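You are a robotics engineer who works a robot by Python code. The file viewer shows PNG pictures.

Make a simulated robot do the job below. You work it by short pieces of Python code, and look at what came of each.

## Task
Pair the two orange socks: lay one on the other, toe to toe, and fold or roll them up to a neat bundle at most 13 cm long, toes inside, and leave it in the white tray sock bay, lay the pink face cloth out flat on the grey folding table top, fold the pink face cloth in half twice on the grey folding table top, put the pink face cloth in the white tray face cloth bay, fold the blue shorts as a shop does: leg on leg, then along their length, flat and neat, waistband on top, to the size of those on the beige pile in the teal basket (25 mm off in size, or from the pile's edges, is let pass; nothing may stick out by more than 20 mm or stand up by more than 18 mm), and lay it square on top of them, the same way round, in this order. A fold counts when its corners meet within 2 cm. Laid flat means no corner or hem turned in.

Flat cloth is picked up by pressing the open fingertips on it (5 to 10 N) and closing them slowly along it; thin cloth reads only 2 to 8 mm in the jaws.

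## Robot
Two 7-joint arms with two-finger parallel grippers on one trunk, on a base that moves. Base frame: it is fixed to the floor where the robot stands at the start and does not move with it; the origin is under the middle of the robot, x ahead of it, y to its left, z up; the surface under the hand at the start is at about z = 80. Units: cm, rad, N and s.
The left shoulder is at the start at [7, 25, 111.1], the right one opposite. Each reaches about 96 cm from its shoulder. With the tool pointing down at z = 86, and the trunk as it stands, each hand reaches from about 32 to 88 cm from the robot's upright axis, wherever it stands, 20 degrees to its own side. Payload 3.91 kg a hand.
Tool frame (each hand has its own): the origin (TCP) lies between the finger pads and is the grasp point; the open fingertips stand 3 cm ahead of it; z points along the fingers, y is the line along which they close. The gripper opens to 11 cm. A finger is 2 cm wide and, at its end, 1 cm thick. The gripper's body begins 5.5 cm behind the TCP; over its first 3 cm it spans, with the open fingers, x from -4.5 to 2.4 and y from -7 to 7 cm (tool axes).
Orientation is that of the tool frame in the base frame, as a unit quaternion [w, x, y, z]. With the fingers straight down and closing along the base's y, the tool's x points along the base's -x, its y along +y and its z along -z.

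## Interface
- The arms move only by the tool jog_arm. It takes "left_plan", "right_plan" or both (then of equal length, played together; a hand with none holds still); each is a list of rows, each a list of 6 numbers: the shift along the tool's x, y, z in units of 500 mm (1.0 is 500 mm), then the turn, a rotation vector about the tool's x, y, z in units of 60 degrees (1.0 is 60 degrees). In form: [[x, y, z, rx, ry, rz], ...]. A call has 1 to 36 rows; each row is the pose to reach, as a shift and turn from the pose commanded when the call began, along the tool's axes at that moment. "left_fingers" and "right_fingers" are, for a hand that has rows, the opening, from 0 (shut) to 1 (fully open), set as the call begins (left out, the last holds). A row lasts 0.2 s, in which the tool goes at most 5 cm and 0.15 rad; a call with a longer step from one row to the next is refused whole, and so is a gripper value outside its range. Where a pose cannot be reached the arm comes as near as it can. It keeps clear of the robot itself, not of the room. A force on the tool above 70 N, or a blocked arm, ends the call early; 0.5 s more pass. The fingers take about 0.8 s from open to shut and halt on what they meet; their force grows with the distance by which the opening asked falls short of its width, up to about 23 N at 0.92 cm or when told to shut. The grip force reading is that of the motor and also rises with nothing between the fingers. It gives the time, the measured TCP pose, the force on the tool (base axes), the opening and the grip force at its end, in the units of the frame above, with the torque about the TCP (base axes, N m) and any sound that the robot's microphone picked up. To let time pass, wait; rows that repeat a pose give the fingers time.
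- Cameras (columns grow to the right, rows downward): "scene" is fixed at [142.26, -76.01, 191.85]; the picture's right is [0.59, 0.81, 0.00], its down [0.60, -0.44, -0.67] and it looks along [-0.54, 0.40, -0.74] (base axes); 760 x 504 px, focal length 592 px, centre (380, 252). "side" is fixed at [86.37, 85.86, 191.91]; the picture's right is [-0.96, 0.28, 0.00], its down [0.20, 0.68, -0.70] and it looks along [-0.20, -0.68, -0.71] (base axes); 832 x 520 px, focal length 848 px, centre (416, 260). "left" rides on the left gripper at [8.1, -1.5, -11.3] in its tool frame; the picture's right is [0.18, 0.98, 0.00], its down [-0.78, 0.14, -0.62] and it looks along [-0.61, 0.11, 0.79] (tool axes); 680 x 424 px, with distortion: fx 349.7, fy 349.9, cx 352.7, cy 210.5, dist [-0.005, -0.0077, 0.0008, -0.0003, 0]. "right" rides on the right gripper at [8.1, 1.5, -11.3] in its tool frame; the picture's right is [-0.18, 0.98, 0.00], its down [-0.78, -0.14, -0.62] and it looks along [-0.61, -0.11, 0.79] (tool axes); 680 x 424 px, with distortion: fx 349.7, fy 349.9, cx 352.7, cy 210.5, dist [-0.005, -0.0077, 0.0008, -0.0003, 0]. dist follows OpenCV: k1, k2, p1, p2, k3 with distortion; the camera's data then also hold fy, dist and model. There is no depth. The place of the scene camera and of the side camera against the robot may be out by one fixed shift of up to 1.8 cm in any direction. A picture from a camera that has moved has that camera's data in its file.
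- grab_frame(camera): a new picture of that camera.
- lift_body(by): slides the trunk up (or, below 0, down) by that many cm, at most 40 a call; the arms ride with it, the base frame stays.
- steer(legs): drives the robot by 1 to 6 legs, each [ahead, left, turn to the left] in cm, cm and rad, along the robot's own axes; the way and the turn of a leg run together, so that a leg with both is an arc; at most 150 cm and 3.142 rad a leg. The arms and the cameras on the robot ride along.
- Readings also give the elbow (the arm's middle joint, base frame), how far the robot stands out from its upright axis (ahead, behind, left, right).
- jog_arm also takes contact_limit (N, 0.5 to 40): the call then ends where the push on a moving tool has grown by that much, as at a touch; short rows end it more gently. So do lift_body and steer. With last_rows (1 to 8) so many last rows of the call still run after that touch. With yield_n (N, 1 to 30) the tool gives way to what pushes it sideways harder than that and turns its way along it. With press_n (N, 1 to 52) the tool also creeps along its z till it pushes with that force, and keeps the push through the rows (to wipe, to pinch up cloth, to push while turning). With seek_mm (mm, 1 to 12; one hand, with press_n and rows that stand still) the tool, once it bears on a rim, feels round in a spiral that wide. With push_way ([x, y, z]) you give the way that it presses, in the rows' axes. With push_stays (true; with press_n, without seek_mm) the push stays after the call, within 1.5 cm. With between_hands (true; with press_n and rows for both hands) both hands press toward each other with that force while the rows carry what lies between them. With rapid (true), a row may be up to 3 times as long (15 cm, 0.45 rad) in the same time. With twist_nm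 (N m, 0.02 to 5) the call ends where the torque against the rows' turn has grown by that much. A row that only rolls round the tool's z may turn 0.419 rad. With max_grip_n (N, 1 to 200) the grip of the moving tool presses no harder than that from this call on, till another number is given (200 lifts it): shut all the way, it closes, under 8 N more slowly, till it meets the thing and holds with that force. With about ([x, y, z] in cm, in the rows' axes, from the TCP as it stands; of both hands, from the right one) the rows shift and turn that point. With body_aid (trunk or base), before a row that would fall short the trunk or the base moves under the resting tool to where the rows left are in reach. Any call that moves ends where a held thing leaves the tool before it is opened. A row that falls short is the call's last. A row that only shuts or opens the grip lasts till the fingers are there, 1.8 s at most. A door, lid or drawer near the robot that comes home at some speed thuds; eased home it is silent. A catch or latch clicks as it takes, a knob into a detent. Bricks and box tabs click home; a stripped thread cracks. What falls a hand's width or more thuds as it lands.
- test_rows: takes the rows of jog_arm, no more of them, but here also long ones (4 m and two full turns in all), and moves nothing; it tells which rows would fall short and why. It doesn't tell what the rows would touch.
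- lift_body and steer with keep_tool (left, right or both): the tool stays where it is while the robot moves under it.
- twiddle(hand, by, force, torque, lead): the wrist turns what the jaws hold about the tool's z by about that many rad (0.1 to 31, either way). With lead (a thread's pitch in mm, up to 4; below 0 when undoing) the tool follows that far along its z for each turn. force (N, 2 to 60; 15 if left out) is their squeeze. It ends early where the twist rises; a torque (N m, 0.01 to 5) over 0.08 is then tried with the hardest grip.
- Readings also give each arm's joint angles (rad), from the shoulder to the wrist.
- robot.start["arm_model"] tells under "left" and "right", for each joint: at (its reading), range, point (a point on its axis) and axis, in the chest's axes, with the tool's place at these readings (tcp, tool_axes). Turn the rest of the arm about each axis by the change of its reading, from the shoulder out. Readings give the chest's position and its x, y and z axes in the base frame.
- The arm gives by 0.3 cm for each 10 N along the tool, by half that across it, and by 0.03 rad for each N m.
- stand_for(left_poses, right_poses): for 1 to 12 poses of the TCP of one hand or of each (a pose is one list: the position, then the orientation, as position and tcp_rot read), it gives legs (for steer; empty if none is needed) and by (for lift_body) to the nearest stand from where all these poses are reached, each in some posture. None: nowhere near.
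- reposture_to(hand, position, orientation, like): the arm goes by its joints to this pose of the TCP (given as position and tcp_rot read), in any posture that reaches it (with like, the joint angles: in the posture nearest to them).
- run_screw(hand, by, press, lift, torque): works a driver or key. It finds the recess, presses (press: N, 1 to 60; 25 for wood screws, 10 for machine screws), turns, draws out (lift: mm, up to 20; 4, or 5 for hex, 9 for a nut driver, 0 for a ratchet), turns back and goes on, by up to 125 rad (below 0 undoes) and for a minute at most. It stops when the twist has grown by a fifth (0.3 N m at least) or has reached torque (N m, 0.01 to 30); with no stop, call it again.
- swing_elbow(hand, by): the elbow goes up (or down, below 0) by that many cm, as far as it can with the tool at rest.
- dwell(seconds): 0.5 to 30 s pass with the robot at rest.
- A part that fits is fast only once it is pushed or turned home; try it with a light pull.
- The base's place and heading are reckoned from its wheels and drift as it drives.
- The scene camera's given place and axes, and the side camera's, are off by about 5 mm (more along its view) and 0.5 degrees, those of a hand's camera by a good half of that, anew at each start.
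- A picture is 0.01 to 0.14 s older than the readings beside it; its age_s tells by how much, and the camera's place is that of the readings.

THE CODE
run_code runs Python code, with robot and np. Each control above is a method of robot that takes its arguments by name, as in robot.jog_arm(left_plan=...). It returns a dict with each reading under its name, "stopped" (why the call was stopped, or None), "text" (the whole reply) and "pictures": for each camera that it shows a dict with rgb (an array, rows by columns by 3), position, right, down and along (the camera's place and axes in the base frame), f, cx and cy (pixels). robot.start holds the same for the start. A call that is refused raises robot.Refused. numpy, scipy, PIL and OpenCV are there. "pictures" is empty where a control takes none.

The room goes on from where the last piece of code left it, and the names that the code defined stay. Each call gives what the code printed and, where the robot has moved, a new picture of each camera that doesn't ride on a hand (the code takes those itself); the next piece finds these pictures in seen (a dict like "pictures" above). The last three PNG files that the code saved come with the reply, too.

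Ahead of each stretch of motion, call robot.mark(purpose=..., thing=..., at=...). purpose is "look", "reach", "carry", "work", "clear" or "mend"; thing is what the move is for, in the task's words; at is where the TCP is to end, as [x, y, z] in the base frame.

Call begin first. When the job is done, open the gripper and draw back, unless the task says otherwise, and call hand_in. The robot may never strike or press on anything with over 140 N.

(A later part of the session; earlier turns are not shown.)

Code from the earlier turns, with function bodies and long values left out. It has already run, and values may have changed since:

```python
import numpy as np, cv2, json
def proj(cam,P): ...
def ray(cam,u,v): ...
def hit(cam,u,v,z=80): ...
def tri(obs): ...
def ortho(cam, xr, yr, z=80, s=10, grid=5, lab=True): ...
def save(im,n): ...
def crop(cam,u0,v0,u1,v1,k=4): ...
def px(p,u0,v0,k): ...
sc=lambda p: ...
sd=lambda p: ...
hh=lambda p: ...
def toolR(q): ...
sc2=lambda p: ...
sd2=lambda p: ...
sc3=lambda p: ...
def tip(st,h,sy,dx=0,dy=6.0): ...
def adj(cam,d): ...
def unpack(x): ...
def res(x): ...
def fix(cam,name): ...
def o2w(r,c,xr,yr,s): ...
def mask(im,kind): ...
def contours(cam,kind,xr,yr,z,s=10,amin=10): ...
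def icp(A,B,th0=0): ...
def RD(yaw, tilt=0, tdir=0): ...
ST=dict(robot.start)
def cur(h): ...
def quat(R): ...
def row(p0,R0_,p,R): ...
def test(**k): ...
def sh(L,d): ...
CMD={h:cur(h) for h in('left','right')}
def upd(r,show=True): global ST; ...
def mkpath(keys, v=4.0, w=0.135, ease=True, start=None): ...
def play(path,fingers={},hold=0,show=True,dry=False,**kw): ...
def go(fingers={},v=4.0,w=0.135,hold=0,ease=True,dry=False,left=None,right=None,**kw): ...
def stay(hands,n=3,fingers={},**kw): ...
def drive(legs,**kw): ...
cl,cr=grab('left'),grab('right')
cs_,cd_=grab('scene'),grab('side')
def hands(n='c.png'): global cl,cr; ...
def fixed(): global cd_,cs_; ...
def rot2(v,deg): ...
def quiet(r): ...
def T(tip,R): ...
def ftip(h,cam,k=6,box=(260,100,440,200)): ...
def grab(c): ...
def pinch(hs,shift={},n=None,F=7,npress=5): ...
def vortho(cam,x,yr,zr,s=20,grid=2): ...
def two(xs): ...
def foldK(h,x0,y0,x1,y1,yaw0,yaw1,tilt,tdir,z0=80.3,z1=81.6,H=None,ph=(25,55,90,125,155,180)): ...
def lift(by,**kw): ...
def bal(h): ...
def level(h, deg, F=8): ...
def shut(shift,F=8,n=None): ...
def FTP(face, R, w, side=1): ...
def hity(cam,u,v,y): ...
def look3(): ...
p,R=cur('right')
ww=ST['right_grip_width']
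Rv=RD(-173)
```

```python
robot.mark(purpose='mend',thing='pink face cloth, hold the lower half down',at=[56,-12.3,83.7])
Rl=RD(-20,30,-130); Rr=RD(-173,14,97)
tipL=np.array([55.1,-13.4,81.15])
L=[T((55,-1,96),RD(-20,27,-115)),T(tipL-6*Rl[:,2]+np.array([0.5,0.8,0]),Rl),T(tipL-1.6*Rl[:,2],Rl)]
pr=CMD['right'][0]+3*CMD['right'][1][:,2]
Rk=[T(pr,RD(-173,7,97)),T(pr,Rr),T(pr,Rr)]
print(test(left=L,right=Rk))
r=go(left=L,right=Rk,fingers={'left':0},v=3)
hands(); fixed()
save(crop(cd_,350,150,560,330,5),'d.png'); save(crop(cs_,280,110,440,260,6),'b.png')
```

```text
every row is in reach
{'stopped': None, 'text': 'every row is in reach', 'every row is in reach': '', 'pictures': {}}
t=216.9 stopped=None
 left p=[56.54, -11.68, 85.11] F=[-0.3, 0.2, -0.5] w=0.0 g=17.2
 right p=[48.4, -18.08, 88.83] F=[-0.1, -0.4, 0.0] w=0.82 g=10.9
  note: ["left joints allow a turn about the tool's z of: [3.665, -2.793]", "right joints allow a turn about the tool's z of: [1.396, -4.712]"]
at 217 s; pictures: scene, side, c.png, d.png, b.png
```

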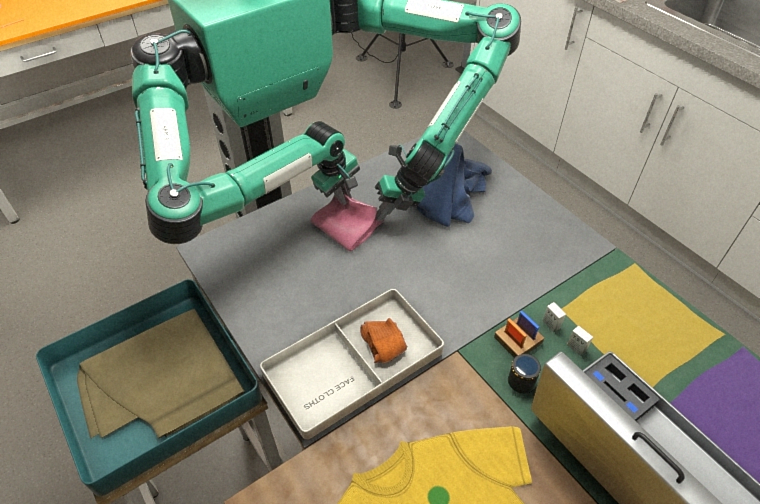

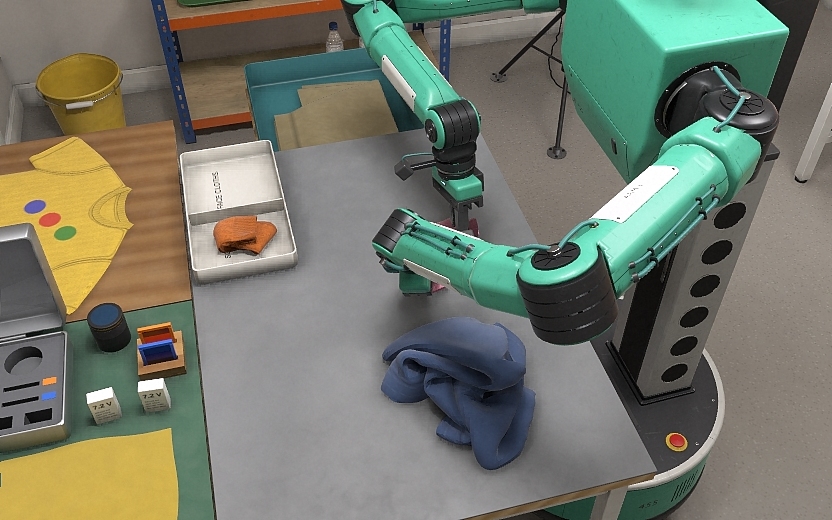

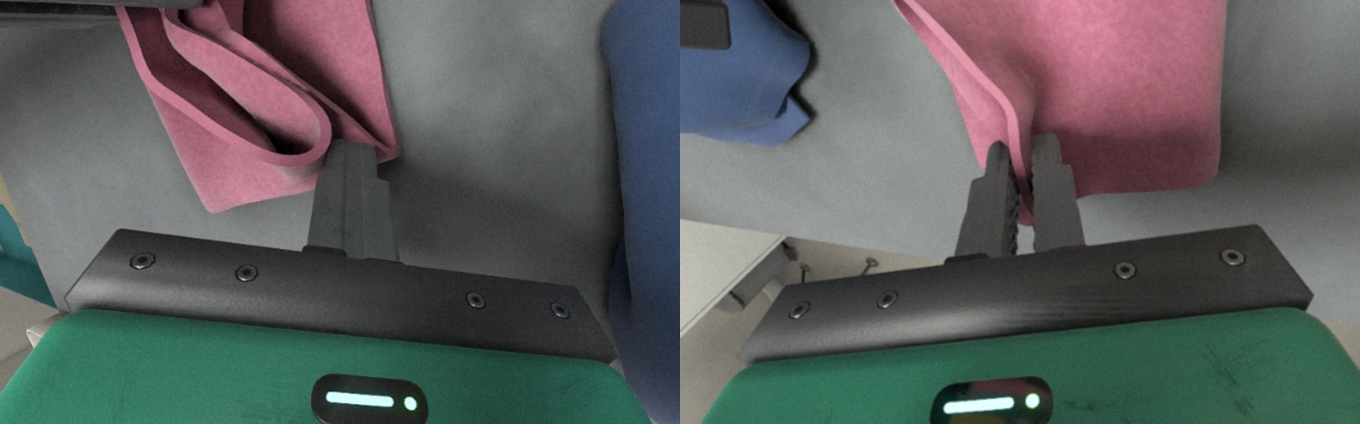

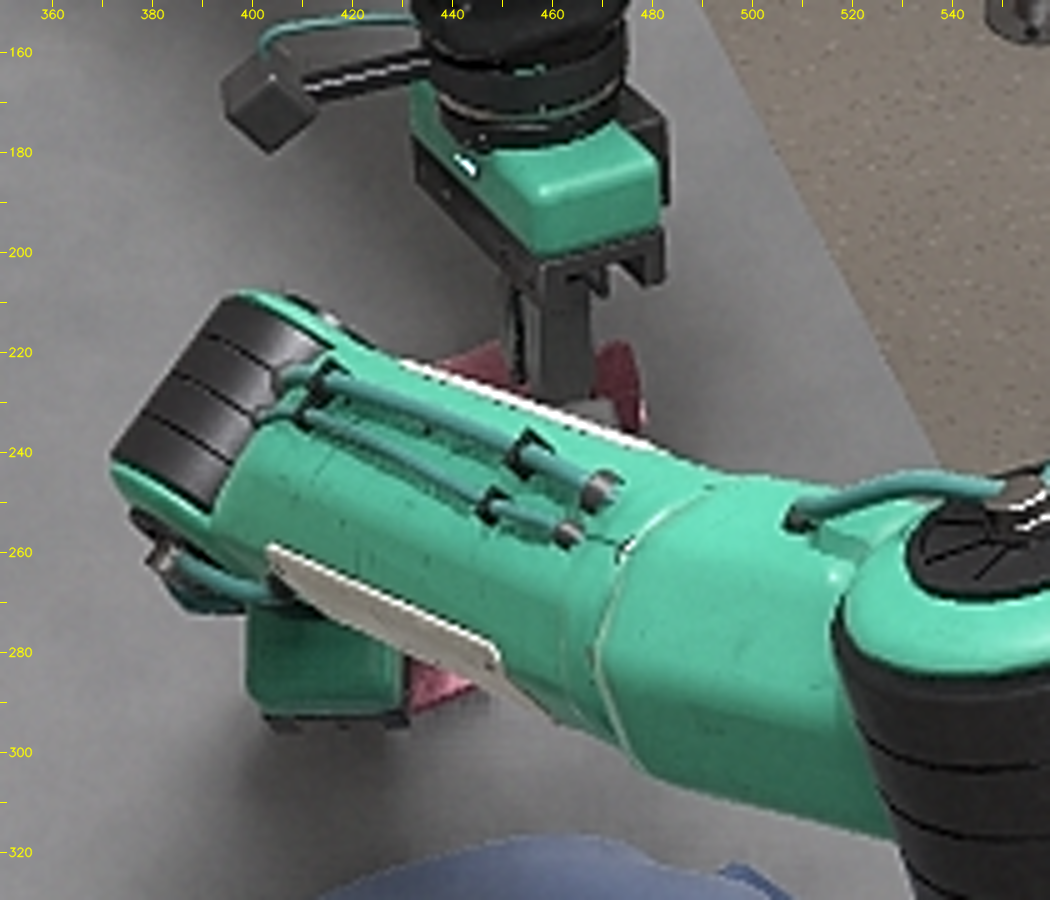

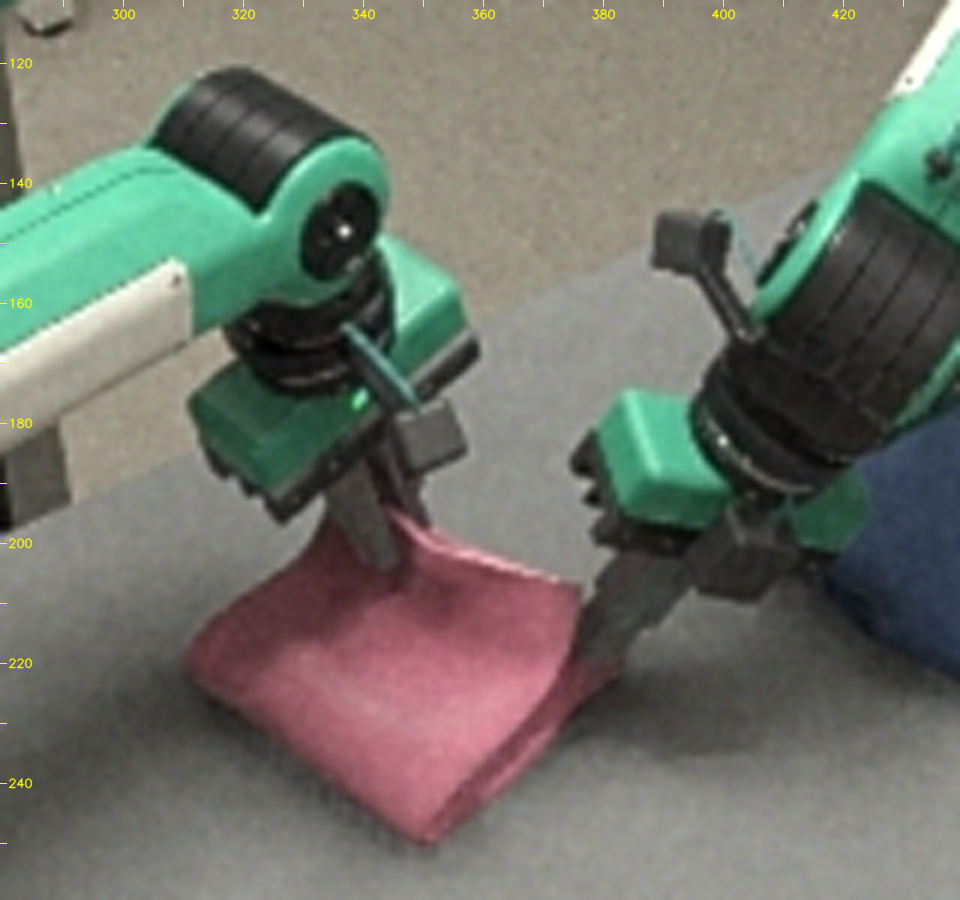

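```python
r=go(left=[T(tipL+np.array([0.0,0.15,-0.25]),Rl)],v=0.6,contact_limit=5)
r=stay(['left'],3,press_n=7,push_stays=True)
hands('a.png')
Rr2=RD(-173,20,97)
r=go(right=[T((48.2,-18.3,87.2),Rr),T((48.2,-19.5,88.3),Rr2)],v=0.7,max_grip_n=3)
hands(); fixed()
save(crop(cs_,280,110,440,260,6),'b.png')
```

```text
t=218.2 stopped=None
 left p=[56.03, -12.2, 83.57] F=[0.3, 0.6, 2.1] w=0.0 g=17.4
 right p=[48.41, -18.08, 88.83] F=[0.4, 0.0, -0.1] w=0.82 g=11.0
  note: ["left joints allow a turn about the tool's z of: [3.665, -2.793]"]
t=219.0 stopped=None
 left p=[55.96, -12.28, 83.46] F=[0.9, 0.8, 6.2] w=0.0 g=17.7
 right p=[48.39, -18.08, 88.83] F=[0.5, 0.1, 0.0] w=0.82 g=10.6
  note: ["left joints allow a turn about the tool's z of: [3.665, -2.793]"]
t=220.8 stopped=None
 left p=[55.89, -12.36, 83.46] F=[-0.2, 1.0, 6.7] w=0.0 g=17.6
 right p=[48.34, -20.63, 91.03] F=[0.1, 0.0, -0.1] w=0.8 g=9.4
  note: ["right joints allow a turn about the tool's z of: [1.745, -4.538]"]
at 221 s; pictures: scene, side, a.png, c.png, b.png
```

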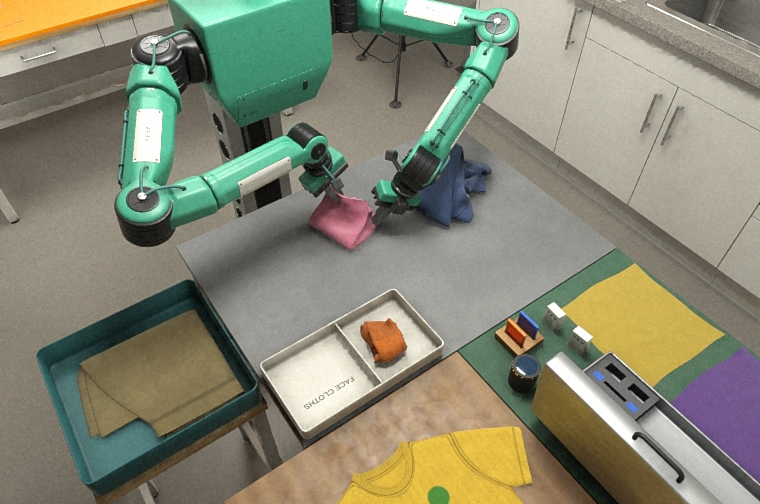

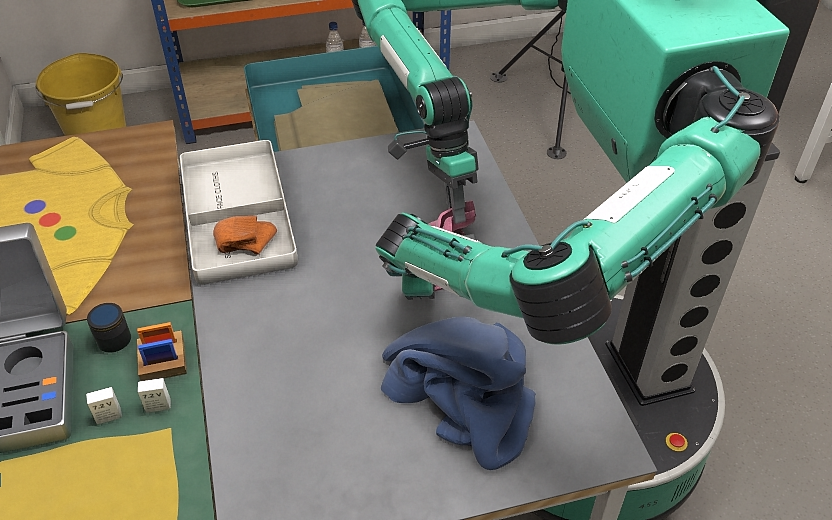

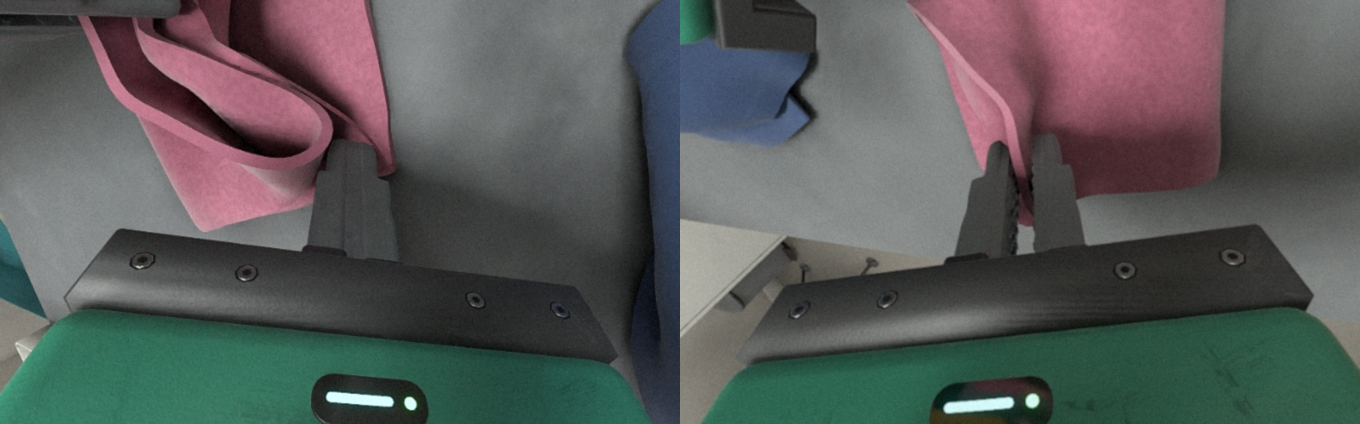

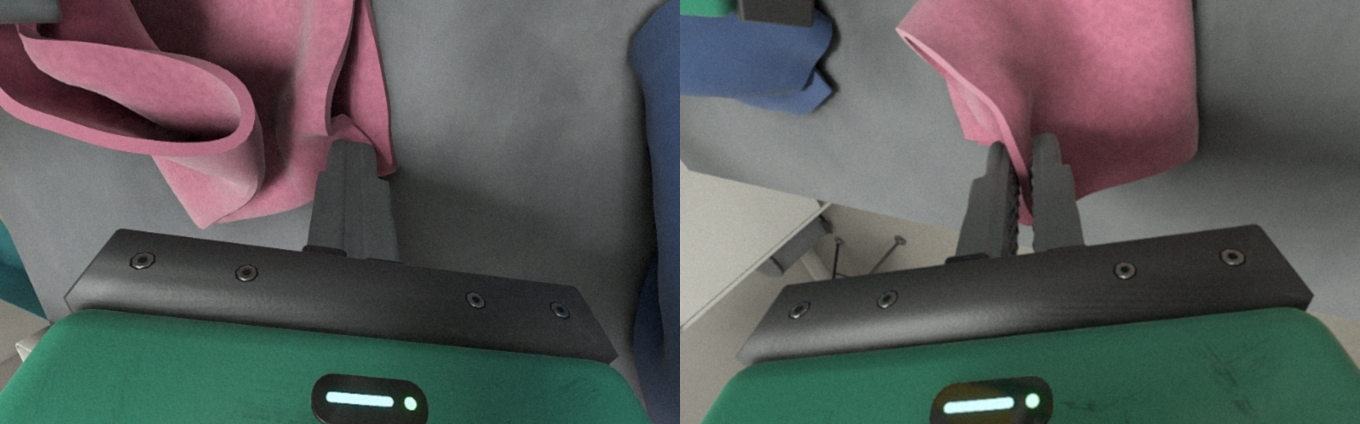

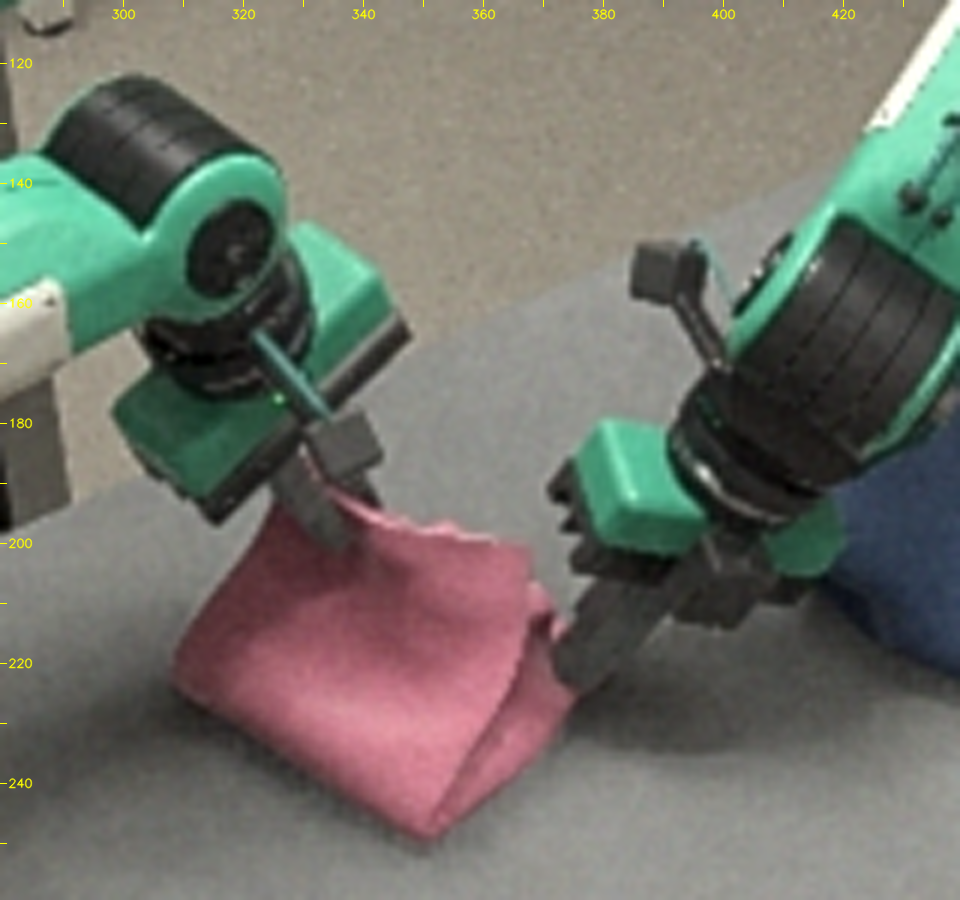

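```python
robot.mark(purpose='mend',thing='pink face cloth, peel the second fold forward',at=[48.8,-23.5,92.5])
pl=CMD['left'][0]+3*Rl[:,2]
L=[T(pl-2.5*Rl[:,2]+np.array([0,0,0.5]),Rl),T((55,-4,91),RD(-20,28,-115)),T((47,3,96),RD(-20,25,-90))]
Rk=[CMD['right'],T((48.4,-21,89.3),Rr2),T((48.7,-23,90.0),Rr2)]
r=go(left=L,right=Rk,v=3,max_grip_n=12)
hands(); fixed()
save(crop(cd_,370,170,520,310,7),'d.png'); save(crop(cs_,280,150,400,260,8),'b.png')
```

```text
t=223.5 stopped=None
 left p=[47.07, 4.3, 98.54] F=[-0.1, 0.7, -0.7] w=0.0 g=16.9
 right p=[48.81, -24.08, 92.71] F=[0.3, 0.2, -0.2] w=0.78 g=10.5
  note: ["left joints allow a turn about the tool's z of: [3.665, -2.269]", "right joints allow a turn about the tool's z of: [1.571, -4.538]"]
at 223 s; pictures: scene, side, c.png, d.png, b.png
```

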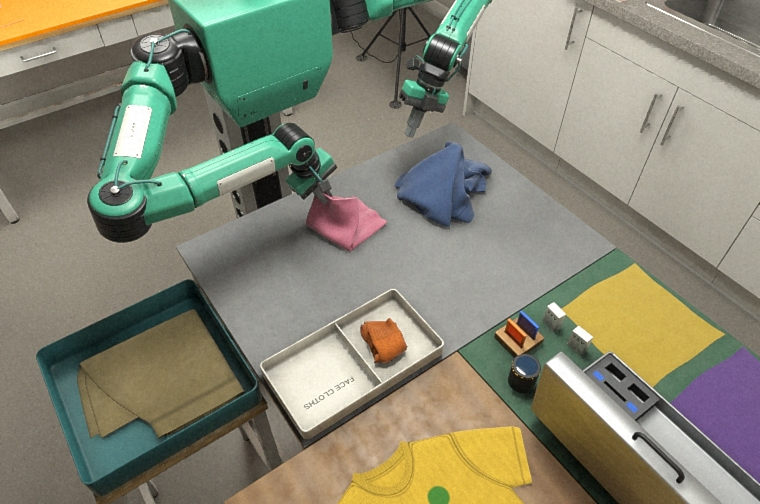

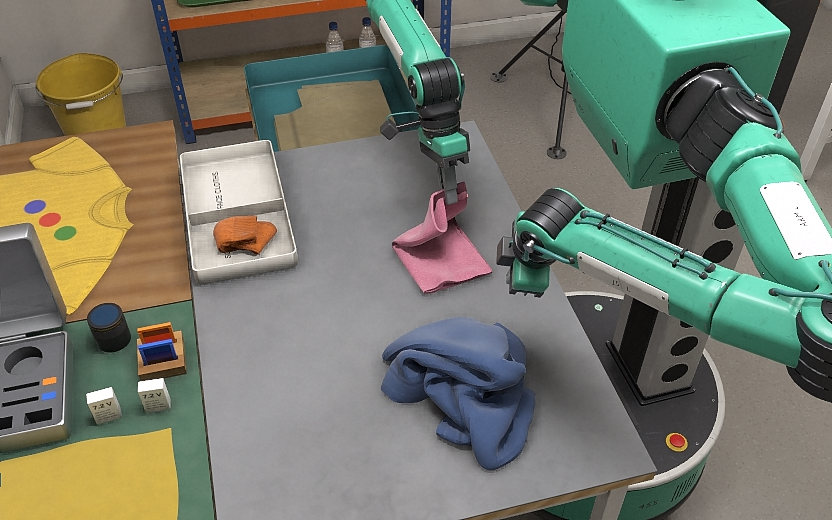

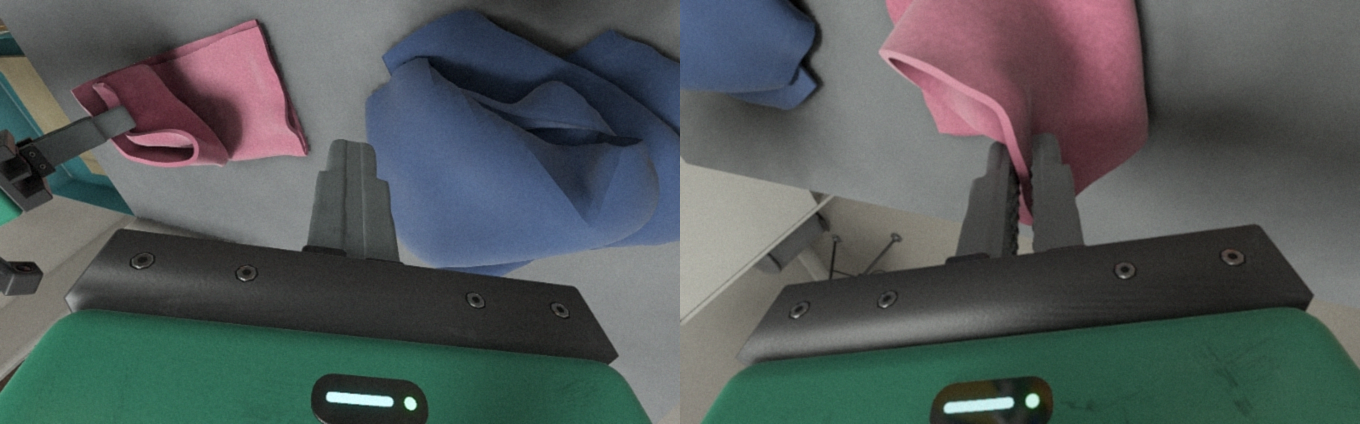

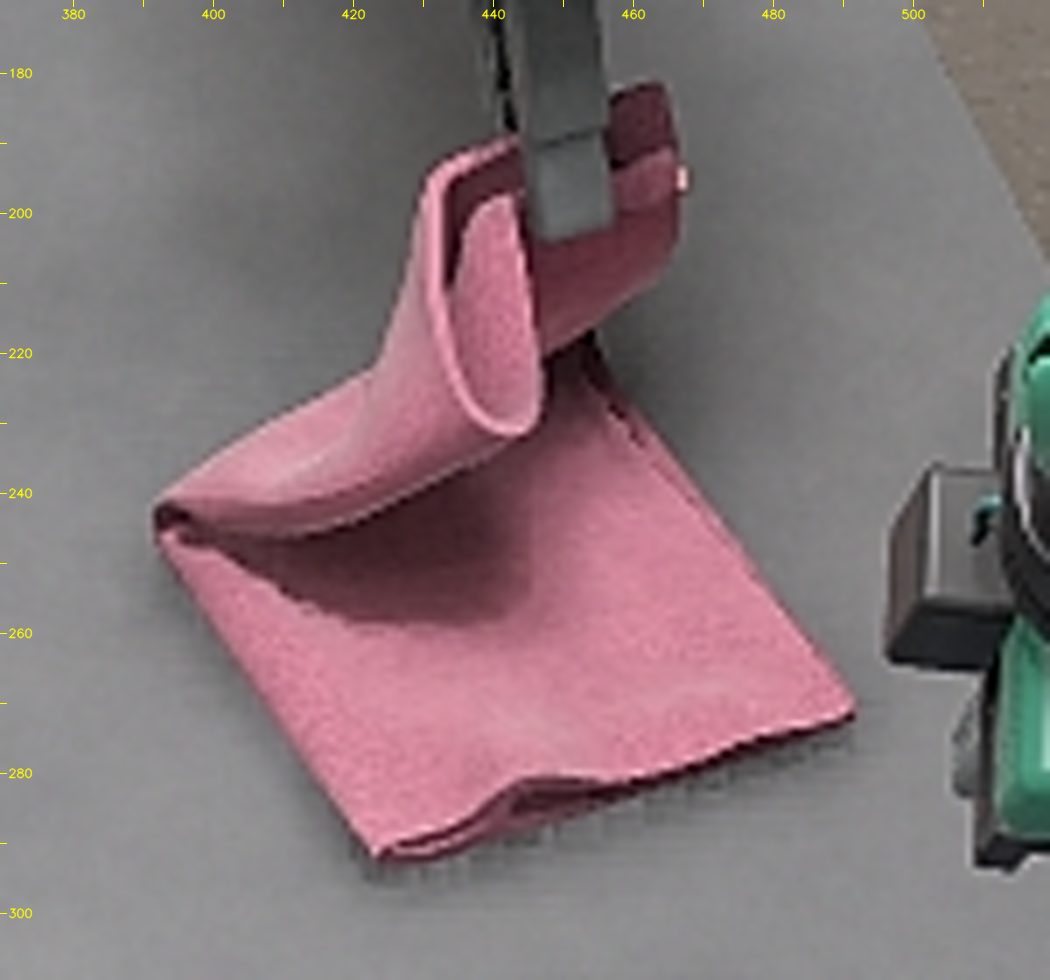

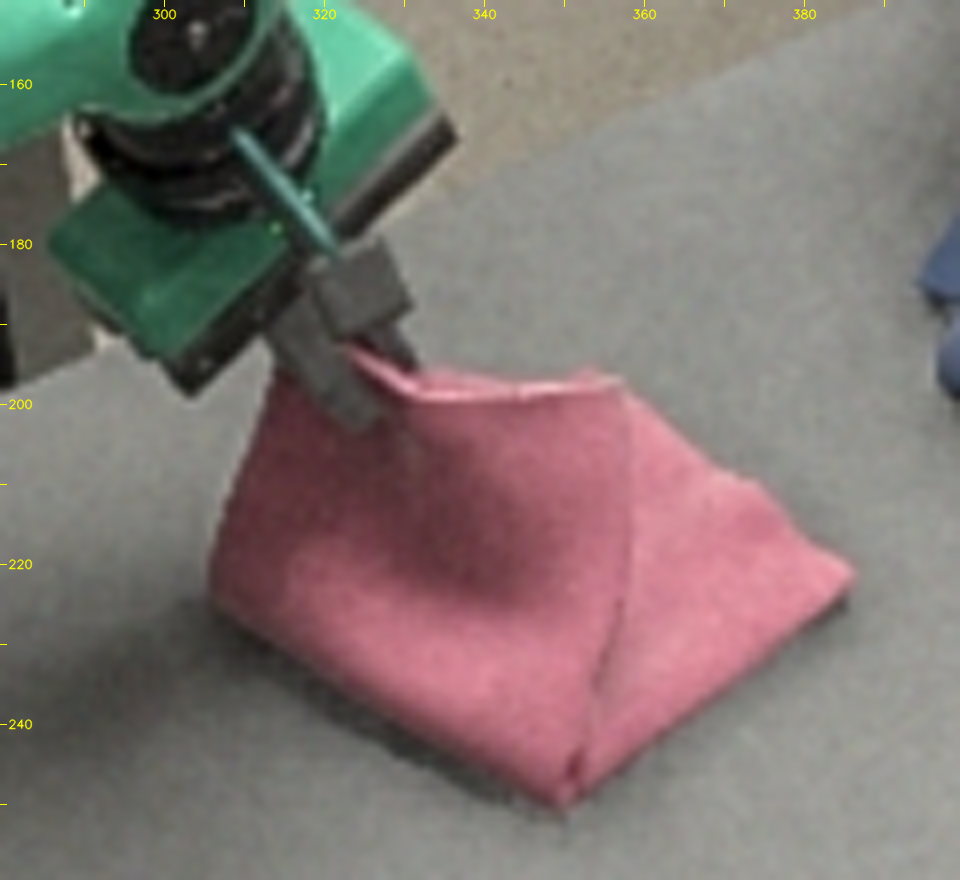

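```python
save(ortho(cs_,(40,64),(-32,-6),z=80.6,s=30,grid=2),'a.png')
save(ortho(cr,(40,64),(-32,-6),z=80.6,s=30,grid=2),'b.png')
save(crop(cl,50,0,330,180,4),'d.png')
print('L1 corner',hit(cl,257,19,80.2),hit(cd_,491.5,271,80.3))
print('far corner',hit(cl,308,155,80.5),hit(cd_,423,291,80.5),hit(cs_,386,221,80.5))
print('far apex',tri([(cd_,392,245),(cs_,350,249)]))
p,R=cur('right'); print(p+3*R[:,2])
```

```text
L1 corner [ 43.13246709 -13.09614813  80.2       ] [ 43.64156161 -13.22570648  80.3       ]
far corner [ 56.87853944 -11.47827511  80.5       ] [ 56.99601227 -11.73261246  80.5       ] [ 56.37501833 -10.94124397  80.5       ]
far apex (array([ 59.26947635, -24.15176052,  80.89677371]), [0.08, 0.08])
[ 48.67655727 -23.07522611  89.88641673]
at 223 s; pictures: a.png, b.png, d.png
```

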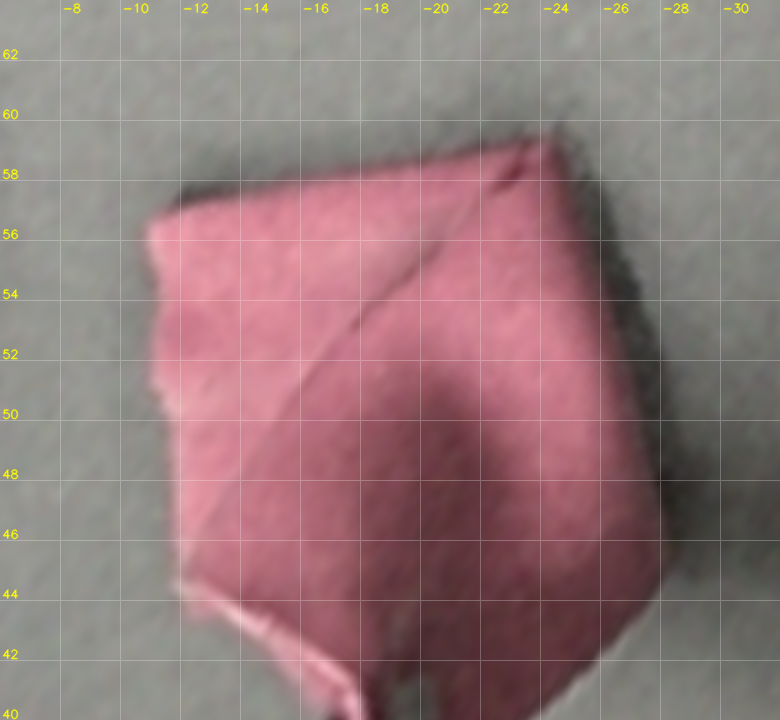

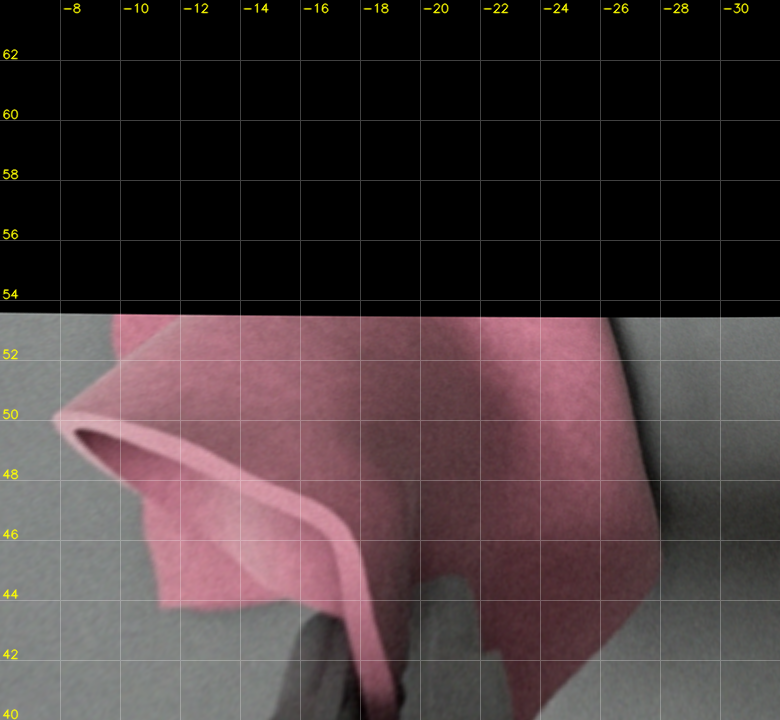

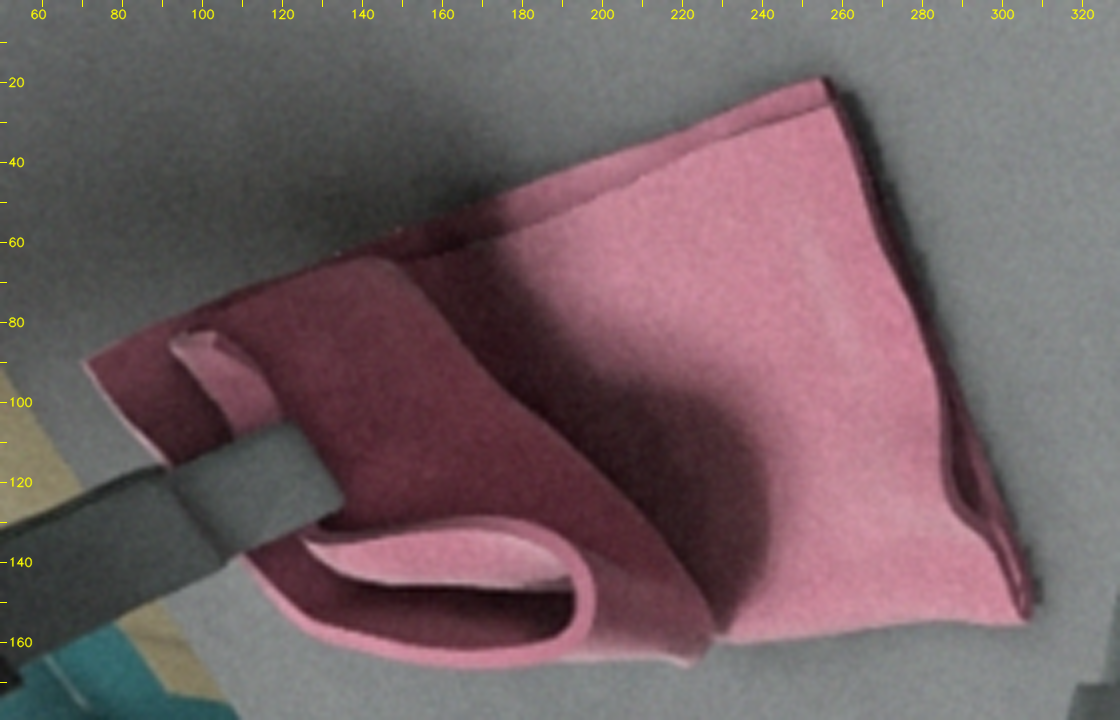

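```python
r=go(right=[T((48.5,-22.0,91.7),RD(-173,3,97))],v=1.5)
def look4():
    hands(); fixed()
    save(np.hstack([ortho(cs_,(40,64),(-32,-6),z=80.6,s=22,grid=2),ortho(cr,(40,64),(-32,-6),z=80.6,s=22,grid=2)]),'a.png')
    save(crop(cl,30,0,330,200,4),'b.png'); save(crop(cd_,370,160,520,310,7),'d.png')
look4()
```

```text
t=224.8 stopped=None
 left p=[47.05, 4.32, 98.55] F=[0.1, 0.2, -0.5] w=0.0 g=17.0
 right p=[48.49, -22.2, 94.66] F=[-0.1, 0.1, 0.0] w=0.78 g=11.4
  note: ["right joints allow a turn about the tool's z of: [1.396, -4.538]"]
at 225 s; pictures: scene, side, a.png, b.png, d.png
```

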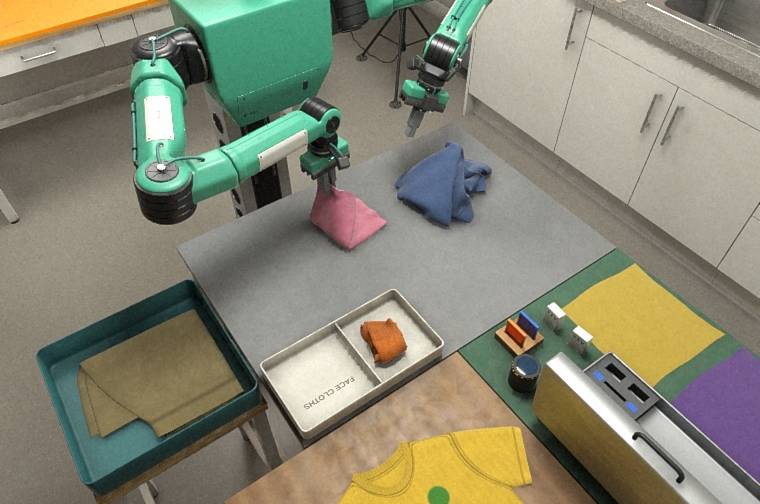

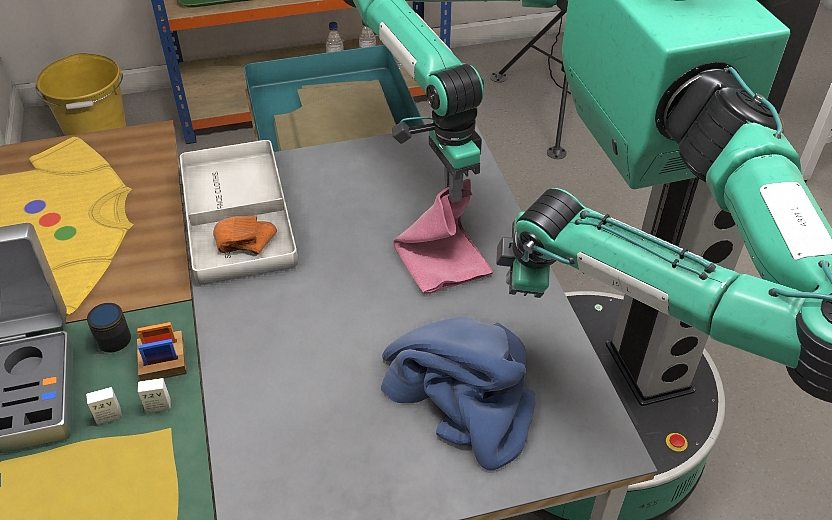

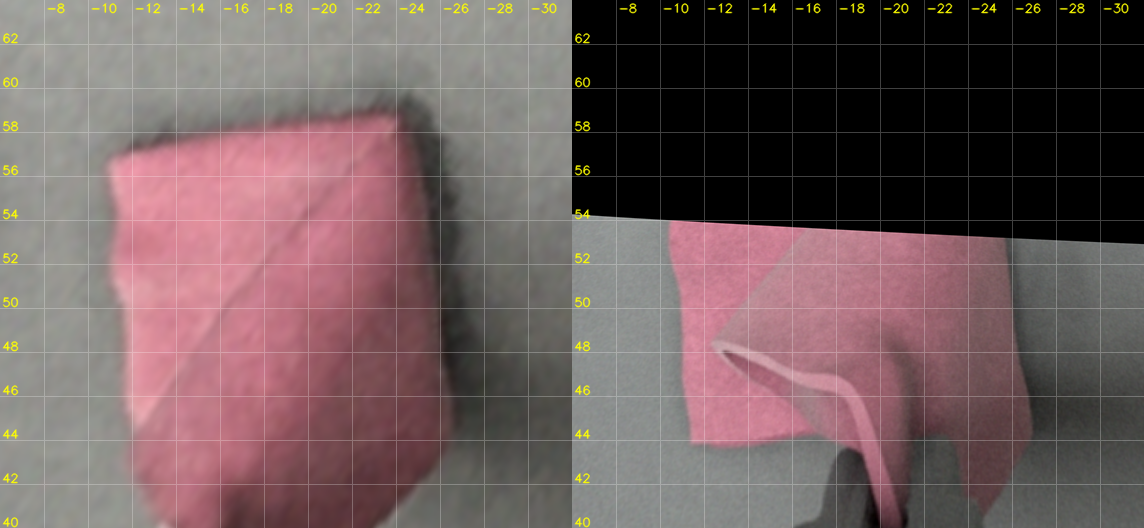

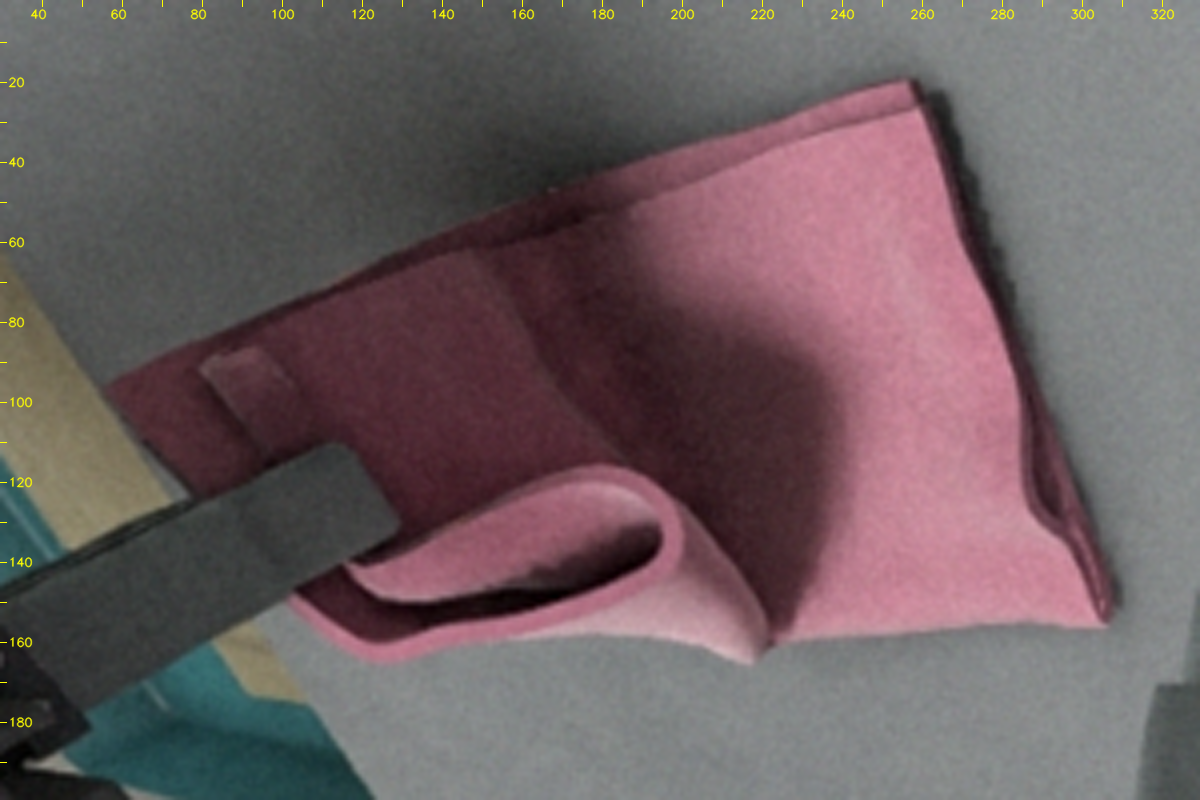

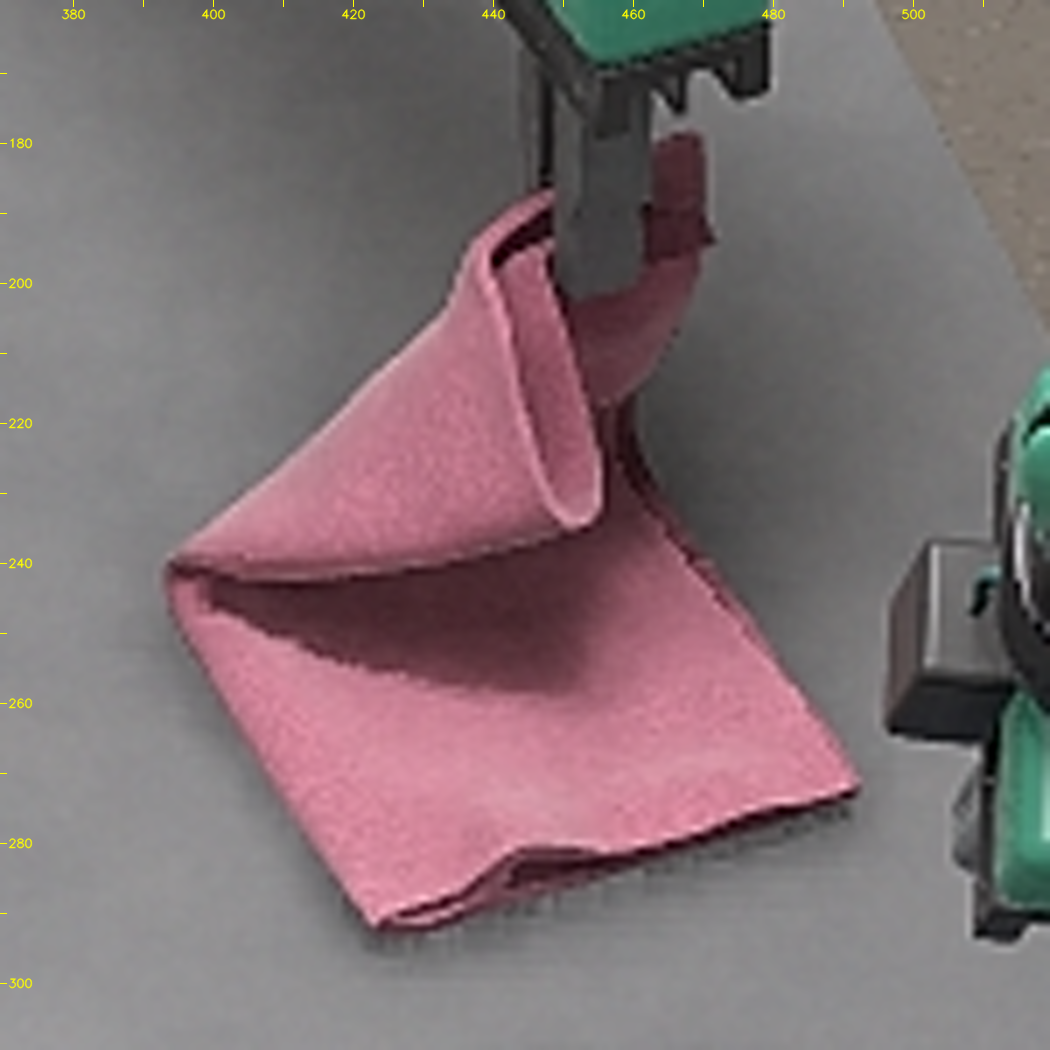

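```python
robot.mark(purpose='mend',thing='pink face cloth, lay the upper half down again',at=[47.7,-15.2,88])
r=go(right=[T((48.2,-19.4,90.3),RD(-173,4,-83)),T((47.95,-17.3,87.8),RD(-173,9,-83)),T((47.8,-16.1,85.0),RD(-173,12,-83))],v=1.3)
look4()
```

```text
t=227.3 stopped=None
 left p=[47.06, 4.38, 98.53] F=[-0.4, 0.4, -0.6] w=0.0 g=17.7
 right p=[47.7, -15.52, 87.81] F=[-0.1, 0.0, -0.1] w=0.78 g=11.5
  note: ["right joints allow a turn about the tool's z of: [1.222, -4.712]"]
at 228 s; pictures: scene, side, a.png, b.png, d.png
```

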